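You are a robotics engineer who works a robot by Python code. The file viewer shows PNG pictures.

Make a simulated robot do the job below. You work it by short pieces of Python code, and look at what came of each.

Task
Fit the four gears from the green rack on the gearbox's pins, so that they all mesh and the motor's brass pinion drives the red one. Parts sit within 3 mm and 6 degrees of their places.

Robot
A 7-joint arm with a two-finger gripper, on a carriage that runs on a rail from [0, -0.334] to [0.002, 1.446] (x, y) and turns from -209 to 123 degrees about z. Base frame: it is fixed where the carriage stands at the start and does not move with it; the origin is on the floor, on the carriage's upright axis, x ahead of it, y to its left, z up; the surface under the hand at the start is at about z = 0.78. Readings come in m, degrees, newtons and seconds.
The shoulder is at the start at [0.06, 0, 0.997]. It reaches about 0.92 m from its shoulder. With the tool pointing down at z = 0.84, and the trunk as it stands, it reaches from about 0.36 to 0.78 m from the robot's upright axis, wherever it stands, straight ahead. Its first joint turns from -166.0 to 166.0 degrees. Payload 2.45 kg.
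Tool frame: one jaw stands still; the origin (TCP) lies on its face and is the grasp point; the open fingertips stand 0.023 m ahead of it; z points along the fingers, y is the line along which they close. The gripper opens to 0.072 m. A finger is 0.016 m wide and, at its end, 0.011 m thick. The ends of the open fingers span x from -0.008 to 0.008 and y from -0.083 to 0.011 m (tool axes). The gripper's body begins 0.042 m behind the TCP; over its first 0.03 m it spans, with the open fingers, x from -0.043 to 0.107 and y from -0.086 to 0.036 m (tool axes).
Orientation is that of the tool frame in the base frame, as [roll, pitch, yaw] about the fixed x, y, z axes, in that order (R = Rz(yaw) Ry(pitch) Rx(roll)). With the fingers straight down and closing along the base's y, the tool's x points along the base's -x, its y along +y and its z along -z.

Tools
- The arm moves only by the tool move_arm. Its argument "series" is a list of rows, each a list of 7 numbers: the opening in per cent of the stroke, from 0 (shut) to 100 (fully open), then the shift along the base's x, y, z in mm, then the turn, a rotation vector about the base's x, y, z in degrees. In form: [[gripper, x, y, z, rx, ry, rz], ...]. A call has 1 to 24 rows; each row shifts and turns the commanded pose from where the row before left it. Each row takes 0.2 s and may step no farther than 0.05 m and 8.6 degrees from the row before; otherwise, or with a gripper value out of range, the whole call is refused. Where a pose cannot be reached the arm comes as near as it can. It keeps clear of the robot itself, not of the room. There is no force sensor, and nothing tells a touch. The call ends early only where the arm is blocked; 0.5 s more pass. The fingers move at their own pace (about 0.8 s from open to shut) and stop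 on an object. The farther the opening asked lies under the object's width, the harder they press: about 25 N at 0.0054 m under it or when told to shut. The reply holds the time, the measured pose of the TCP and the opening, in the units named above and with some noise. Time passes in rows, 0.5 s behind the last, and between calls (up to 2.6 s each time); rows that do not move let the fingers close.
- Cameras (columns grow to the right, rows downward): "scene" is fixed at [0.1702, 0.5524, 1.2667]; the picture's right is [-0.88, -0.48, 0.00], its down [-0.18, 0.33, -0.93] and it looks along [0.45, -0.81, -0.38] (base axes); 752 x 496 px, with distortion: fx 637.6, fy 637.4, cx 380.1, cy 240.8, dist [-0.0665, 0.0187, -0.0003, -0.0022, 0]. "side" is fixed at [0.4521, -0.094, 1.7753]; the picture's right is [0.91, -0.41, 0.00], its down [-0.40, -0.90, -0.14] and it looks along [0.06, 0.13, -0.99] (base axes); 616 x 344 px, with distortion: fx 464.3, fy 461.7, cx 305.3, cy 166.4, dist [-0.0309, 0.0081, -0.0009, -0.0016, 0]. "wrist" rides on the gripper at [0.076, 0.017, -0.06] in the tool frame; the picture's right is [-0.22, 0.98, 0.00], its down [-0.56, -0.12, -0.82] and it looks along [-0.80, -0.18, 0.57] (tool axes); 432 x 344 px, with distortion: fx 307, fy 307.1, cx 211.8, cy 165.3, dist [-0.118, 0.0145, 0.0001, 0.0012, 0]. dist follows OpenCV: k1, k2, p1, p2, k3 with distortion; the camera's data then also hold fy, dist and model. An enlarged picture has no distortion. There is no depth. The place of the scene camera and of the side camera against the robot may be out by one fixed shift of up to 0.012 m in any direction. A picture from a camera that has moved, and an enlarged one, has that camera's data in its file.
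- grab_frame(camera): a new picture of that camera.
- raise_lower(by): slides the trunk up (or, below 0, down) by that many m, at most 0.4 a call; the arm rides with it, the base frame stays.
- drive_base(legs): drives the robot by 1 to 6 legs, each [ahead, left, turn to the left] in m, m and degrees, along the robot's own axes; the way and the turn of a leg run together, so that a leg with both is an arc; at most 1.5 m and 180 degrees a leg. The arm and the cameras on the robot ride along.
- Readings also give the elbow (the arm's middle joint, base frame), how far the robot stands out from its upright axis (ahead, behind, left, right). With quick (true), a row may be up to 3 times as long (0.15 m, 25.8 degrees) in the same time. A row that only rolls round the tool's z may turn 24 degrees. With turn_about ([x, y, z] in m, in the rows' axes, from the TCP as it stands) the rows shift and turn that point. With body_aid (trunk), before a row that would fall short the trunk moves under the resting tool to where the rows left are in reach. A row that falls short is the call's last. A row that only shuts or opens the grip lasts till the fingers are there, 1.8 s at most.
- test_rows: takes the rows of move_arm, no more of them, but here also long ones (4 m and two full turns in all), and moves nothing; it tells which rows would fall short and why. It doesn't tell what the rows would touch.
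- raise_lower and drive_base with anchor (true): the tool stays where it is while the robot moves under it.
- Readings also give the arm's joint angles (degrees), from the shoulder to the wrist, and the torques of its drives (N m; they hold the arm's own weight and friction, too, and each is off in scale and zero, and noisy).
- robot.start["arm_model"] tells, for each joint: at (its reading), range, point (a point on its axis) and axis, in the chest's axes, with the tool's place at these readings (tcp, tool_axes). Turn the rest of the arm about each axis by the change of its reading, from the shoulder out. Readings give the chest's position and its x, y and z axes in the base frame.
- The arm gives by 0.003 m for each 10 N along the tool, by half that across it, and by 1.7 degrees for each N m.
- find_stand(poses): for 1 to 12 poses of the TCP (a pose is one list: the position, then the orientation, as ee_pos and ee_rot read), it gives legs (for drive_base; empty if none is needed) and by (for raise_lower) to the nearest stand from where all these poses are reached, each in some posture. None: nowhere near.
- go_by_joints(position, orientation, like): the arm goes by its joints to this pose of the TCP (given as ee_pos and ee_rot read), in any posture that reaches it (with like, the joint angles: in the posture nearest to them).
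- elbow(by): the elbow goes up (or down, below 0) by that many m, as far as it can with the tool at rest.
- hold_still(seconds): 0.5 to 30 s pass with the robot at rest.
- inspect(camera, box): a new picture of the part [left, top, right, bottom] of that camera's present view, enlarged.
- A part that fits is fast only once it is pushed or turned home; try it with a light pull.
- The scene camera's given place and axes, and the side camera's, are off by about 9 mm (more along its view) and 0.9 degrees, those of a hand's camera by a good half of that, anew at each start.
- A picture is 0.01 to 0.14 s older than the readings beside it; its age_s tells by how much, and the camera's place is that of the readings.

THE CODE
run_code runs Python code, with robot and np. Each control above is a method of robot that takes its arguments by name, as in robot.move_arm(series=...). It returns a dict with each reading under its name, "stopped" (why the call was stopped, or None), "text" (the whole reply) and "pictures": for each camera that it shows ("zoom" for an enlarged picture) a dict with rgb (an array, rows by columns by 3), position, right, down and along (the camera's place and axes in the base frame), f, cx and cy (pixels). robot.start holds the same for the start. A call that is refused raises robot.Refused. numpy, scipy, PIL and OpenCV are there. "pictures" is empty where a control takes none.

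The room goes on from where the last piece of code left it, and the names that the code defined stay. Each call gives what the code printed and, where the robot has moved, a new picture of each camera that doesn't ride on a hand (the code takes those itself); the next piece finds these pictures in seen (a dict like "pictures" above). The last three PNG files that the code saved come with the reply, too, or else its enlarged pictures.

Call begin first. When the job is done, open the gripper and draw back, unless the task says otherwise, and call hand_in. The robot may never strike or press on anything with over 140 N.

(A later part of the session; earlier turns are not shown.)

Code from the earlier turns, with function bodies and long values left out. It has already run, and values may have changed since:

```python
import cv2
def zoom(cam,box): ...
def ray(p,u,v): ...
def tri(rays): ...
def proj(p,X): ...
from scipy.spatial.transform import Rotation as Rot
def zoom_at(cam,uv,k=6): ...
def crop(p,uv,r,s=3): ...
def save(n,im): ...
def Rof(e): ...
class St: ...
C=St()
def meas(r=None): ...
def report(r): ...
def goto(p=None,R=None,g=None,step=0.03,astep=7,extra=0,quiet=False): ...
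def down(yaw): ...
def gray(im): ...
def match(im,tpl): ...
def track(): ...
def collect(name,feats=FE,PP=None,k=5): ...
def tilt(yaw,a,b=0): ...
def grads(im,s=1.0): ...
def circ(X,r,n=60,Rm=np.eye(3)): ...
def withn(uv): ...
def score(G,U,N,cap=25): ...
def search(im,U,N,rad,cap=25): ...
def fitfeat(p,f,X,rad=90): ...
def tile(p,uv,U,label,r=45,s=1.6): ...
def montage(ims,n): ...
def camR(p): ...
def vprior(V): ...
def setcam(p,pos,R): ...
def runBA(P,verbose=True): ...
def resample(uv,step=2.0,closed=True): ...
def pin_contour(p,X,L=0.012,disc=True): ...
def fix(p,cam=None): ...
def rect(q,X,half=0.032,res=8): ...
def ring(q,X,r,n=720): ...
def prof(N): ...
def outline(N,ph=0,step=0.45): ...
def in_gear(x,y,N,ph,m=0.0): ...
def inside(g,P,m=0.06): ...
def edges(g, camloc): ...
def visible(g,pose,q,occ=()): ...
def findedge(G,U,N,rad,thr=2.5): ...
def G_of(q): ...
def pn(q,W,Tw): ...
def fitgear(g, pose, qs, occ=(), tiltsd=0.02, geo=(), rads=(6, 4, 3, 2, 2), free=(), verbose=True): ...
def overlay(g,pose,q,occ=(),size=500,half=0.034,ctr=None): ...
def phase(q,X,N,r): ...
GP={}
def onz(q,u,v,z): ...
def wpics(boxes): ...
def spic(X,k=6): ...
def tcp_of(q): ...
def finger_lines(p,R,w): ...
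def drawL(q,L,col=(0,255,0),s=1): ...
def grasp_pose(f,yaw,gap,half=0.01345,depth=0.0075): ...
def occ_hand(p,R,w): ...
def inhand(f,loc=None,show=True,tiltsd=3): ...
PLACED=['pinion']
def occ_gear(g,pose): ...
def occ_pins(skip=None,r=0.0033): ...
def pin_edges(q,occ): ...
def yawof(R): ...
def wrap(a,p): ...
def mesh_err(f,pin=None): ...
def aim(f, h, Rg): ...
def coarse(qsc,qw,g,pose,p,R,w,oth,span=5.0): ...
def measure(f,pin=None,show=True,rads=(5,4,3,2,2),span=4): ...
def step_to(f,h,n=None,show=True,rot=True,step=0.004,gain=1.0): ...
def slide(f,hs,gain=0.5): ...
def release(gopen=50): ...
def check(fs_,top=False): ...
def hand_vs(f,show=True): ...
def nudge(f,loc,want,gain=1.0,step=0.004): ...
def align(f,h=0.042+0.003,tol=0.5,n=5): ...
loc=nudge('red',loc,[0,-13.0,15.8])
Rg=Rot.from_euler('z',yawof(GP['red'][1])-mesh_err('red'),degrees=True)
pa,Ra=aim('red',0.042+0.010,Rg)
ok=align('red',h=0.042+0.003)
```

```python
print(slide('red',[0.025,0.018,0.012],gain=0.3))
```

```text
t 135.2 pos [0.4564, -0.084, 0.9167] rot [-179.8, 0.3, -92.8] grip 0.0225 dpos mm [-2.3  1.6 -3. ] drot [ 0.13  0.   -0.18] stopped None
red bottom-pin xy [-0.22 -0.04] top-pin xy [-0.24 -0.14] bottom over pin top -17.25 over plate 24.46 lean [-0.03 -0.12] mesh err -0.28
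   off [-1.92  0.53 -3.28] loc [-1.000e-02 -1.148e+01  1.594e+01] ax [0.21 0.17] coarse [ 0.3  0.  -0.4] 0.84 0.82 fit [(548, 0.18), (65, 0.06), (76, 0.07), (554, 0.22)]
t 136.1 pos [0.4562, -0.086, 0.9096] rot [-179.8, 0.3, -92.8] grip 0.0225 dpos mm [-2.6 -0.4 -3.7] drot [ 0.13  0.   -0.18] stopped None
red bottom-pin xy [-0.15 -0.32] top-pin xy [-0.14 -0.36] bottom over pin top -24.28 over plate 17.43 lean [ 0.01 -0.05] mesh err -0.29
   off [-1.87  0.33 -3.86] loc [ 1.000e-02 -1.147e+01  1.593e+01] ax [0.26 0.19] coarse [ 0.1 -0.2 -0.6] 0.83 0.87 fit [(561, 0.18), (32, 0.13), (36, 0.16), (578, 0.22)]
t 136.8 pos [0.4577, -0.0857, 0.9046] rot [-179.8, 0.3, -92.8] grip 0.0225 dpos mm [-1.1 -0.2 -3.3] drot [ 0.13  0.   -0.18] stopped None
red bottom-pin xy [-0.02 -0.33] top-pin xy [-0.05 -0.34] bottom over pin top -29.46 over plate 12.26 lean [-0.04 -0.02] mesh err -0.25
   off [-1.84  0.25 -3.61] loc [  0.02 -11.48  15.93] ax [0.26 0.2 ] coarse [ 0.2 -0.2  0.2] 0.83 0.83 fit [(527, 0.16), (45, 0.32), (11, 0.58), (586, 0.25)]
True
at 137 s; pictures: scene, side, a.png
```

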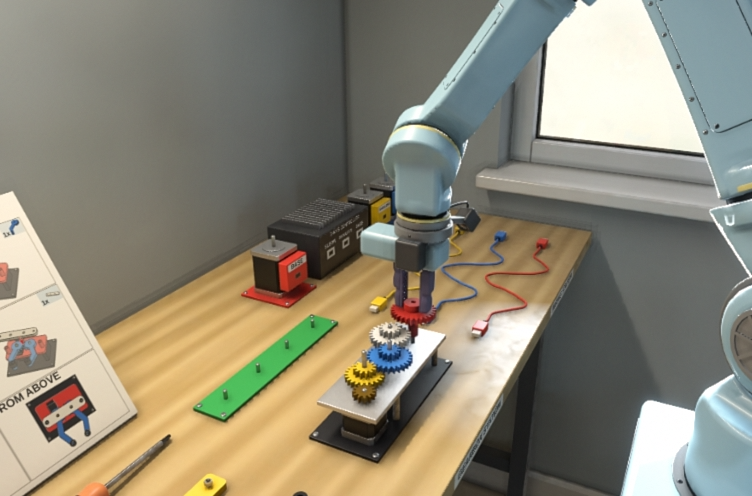

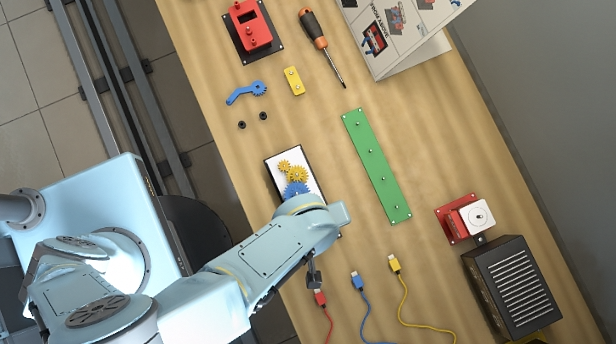

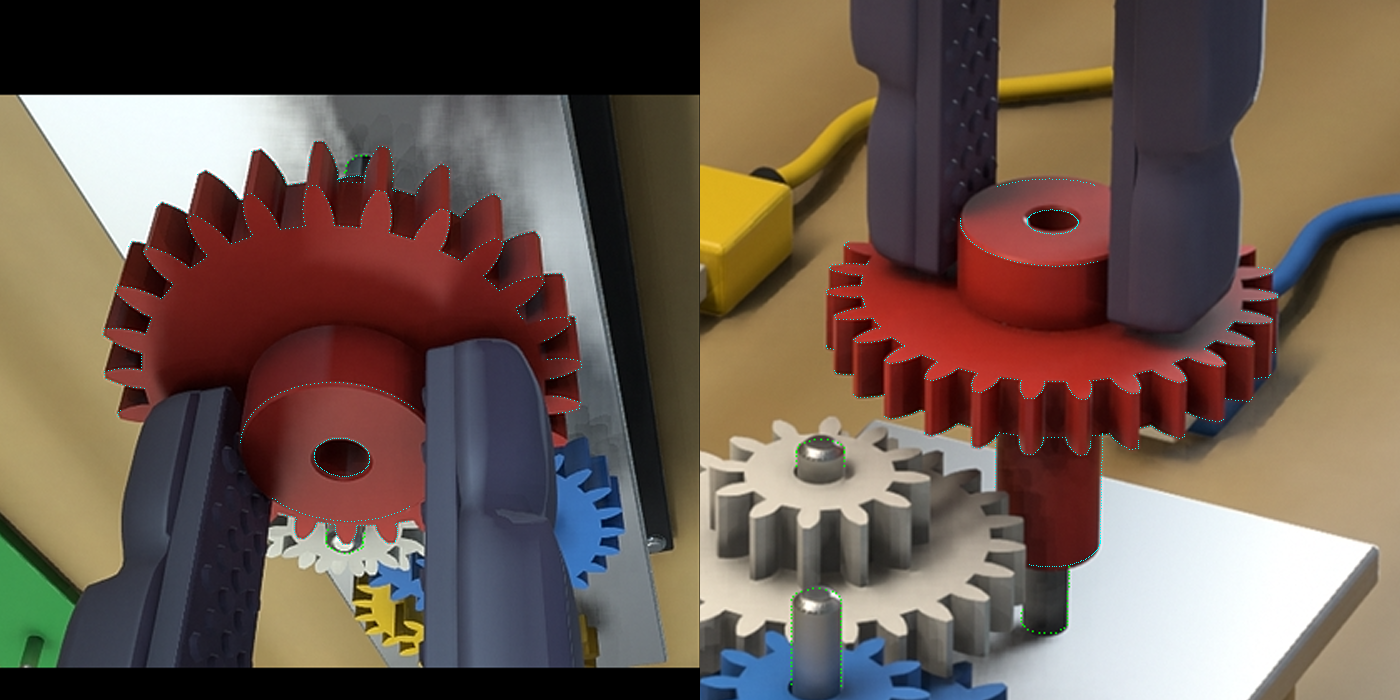

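```python
print(slide('red',[0.007,0.0035,0.0006],gain=0.3))
```

```text
t 137.6 pos [0.4574, -0.0844, 0.8997] rot [-179.8, 0.3, -92.8] grip 0.0225 dpos mm [-1.4  1.  -2.9] drot [ 0.13  0.   -0.18] stopped None
red bottom-pin xy [0.15 0.16] top-pin xy [0.06 0.16] bottom over pin top -33.64 over plate 8.07 lean [-0.11 -0.01] mesh err -0.12
   off [-1.74  0.62 -2.57] loc [ 1.000e-02 -1.146e+01  1.591e+01] ax [0.24 0.17] coarse [ 0.4 -0.2  0.7] 0.84 -1 fit [(540, 0.17), (38, 0.34), (4, 1.48), (552, 0.24)]
t 138.3 pos [0.4574, -0.0857, 0.8974] rot [-179.9, 0.4, -92.7] grip 0.0225 dpos mm [-1.4 -0.2 -0.6] drot [ 0.23  0.1  -0.07] stopped None
red bottom-pin xy [0.09 0.08] top-pin xy [ 0.1  -0.02] bottom over pin top -37.94 over plate 3.77 lean [ 0.02 -0.11] mesh err -0.13
   off [-1.62  0.51 -2.29] loc [  0.03 -11.44  15.9 ] ax [0.21 0.23] coarse [ 0.1 -0.2  0.3] 0.85 -1 fit [(550, 0.17), (36, 0.19), (543, 0.24)]
t 139.1 pos [0.4569, -0.0862, 0.8943] rot [-179.6, 0.3, -92.7] grip 0.0225 dpos mm [-1.9 -0.7 -0.6] drot [ 0.12 -0.2  -0.08] stopped None
red bottom-pin xy [0.1  0.04] top-pin xy [-0.15 -0.06] bottom over pin top -41.14 over plate 0.57 lean [-0.31 -0.12] mesh err -0.07
   off [-1.93  0.49 -2.4 ] loc [  0.04 -11.46  15.88] ax [0.15 0.19] coarse [-0.3 -0.1 -0.1] 0.84 -1 fit [(559, 0.16), (31, 0.24), (558, 0.22)]
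True
at 139 s; pictures: scene, side, a.png
```

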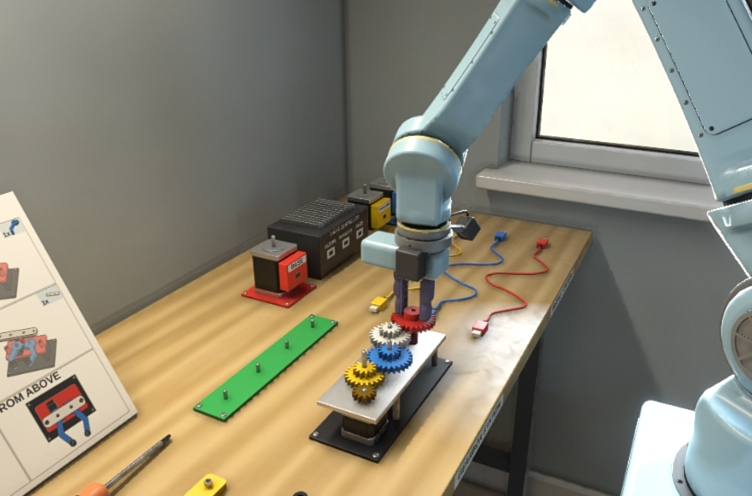

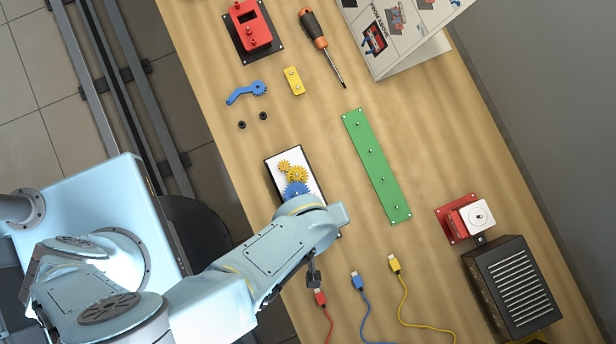

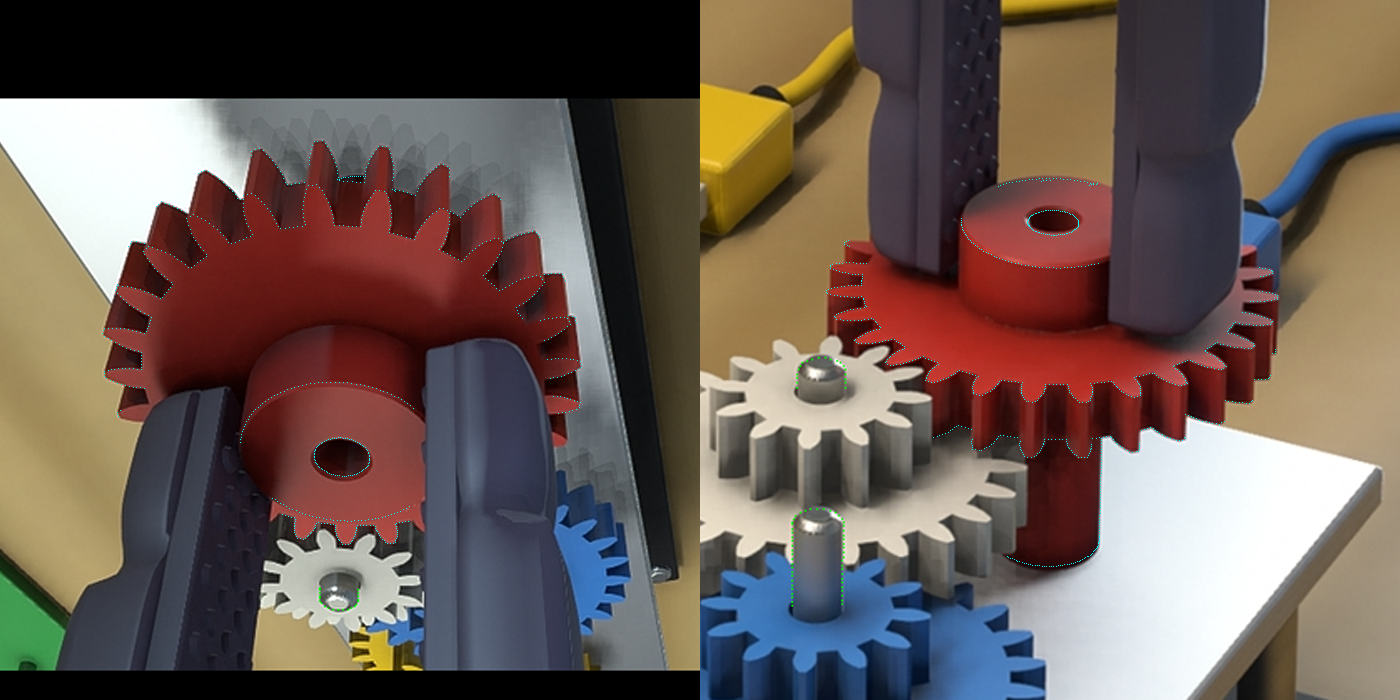

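```python
release(46)
PLACED.append('red')
goto([0.44,-0.13,1.0],g=100)
goto([0.36,-0.30,1.06],down(230),step=0.025,extra=2)
robot.hold_still(seconds=2)
check(['pinion','yellow','blue','white','red'],top=True)
zt=zoom('side',[245,155,348,240]);save('b',cv2.resize(zt['rgb'][:,120:500],None,fx=2.6,fy=2.6,interpolation=cv2.INTER_CUBIC))
zs=zoom('scene',[325,302,465,408]);save('c',cv2.resize(zs['rgb'],None,fx=1.6,fy=1.6,interpolation=cv2.INTER_CUBIC))
```

```text
t 140.1 pos [0.4568, -0.0869, 0.8914] rot [-179.6, 0.3, -92.7] grip 0.0337 dpos mm [-2.  -1.4 -3.5] drot [ 0.12 -0.2  -0.08] stopped None
t 140.6 pos [0.4534, -0.086, 0.8922] rot [-179.6, 0.3, -92.7] grip 0.0337 dpos mm [-2.9 -0.6 -2.6] drot [ 0.12 -0.2  -0.08] stopped None
t 142.1 pos [0.4528, -0.0856, 0.9434] rot [-179.6, 0.3, -92.8] grip 0.0337 dpos mm [-3.5 -0.2 -1.4] drot [ 0.12 -0.2  -0.18] stopped None
t 143.2 pos [0.4379, -0.1325, 0.9994] rot [-179.6, 0.3, -92.8] grip 0.0714 dpos mm [-2.1 -2.5 -0.6] drot [ 0.12 -0.2  -0.18] stopped None
t 145.2 pos [0.354, -0.2979, 1.0565] rot [-179.9, 0.2, -130.0] grip 0.0714 dpos mm [-6.   2.1 -3.5] drot [ 0.09 -0.21 -0.  ] stopped None
pinion rel pin [ 0.01 -0.01] top z 840.2 over plate 2.7 rpy [-0.09  0.08 -0.05] mesh None
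yellow rel pin [-0.05 -0.32] top z 849.18 over plate 0.68 rpy [-0.08  0.04 -5.49] mesh 0.11
blue rel pin [ 0.27 -0.11] top z 858.18 over plate 0.68 rpy [-0.07  0.06 -9.65] mesh 1.45
white rel pin [-0.03  0.14] top z 867.21 over plate 0.71 rpy [-0.09  0.13 19.7 ] mesh -1.12
red rel pin [-0.19  0.07] top z 876.65 over plate 0.55 rpy [-0.02  0.04  2.72] mesh -0.79
at 147 s; pictures: scene, side, a.png, b.png, c.png
```

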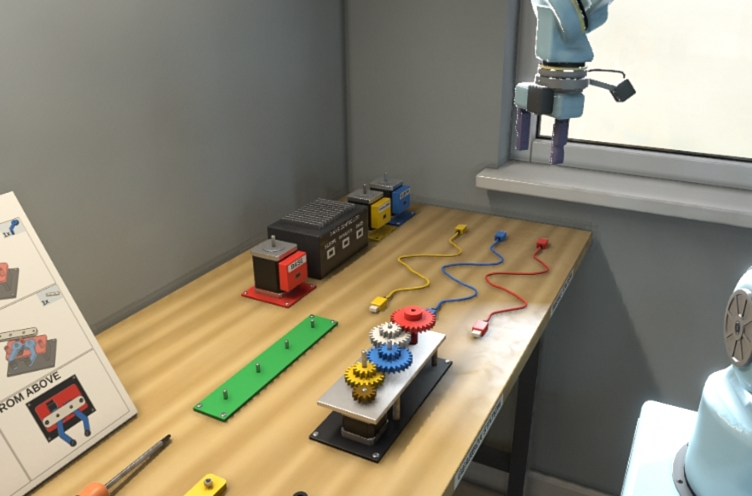

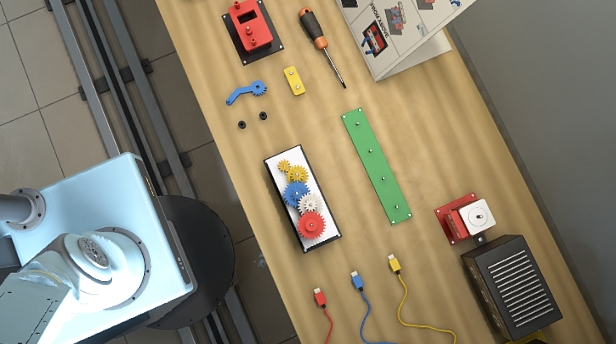

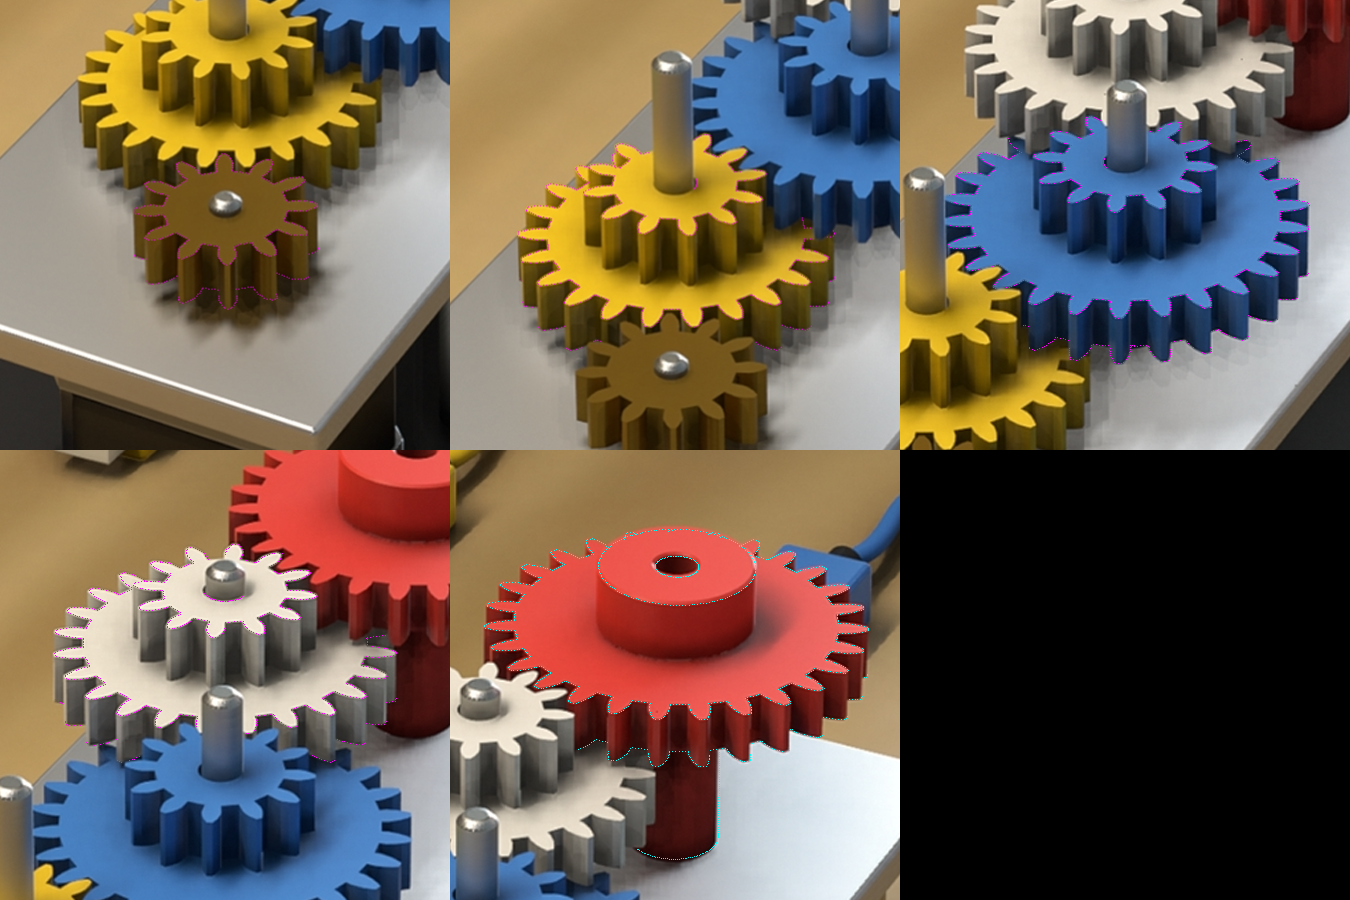

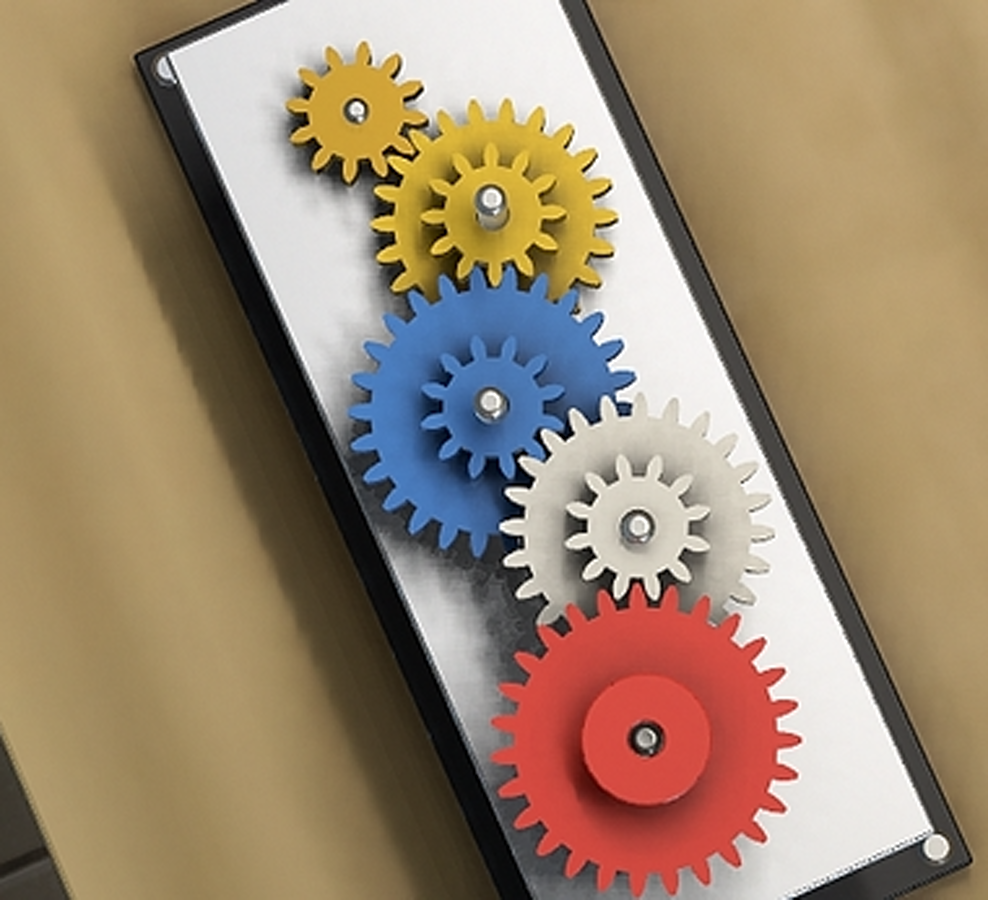

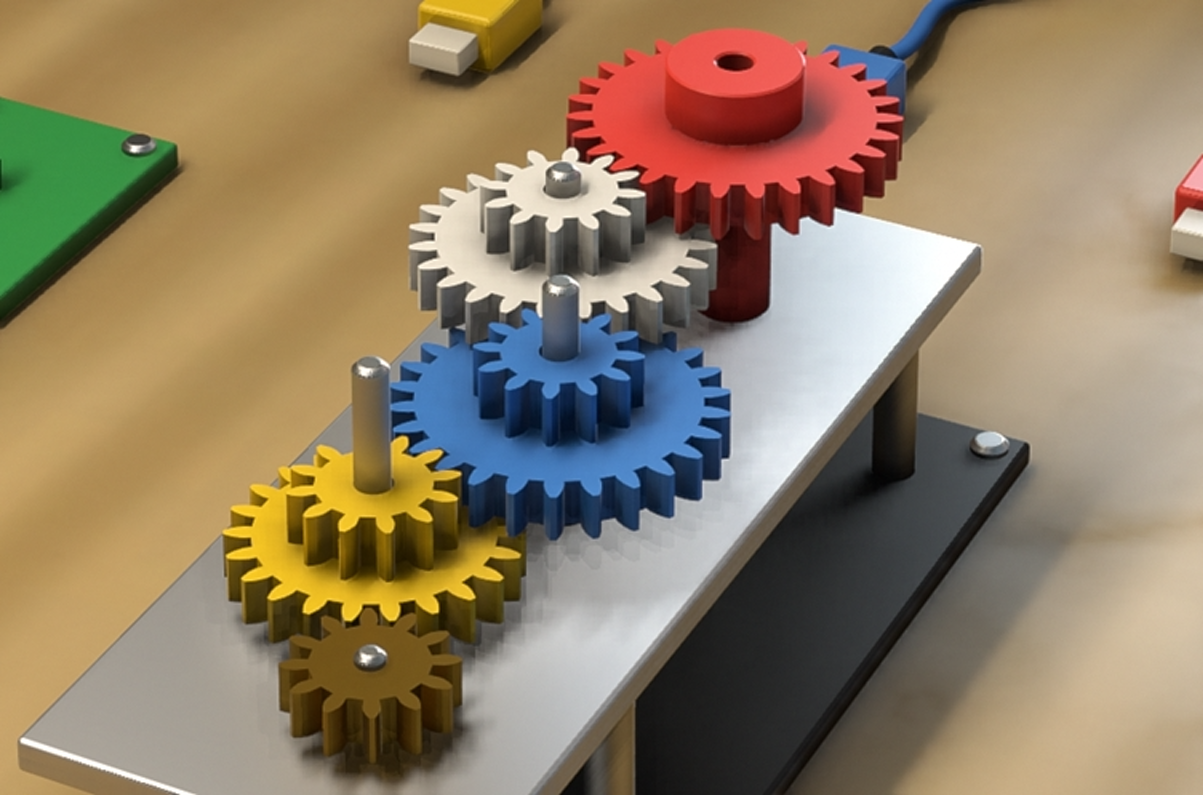

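Request:
hand_in()

```text
Handed in.
```

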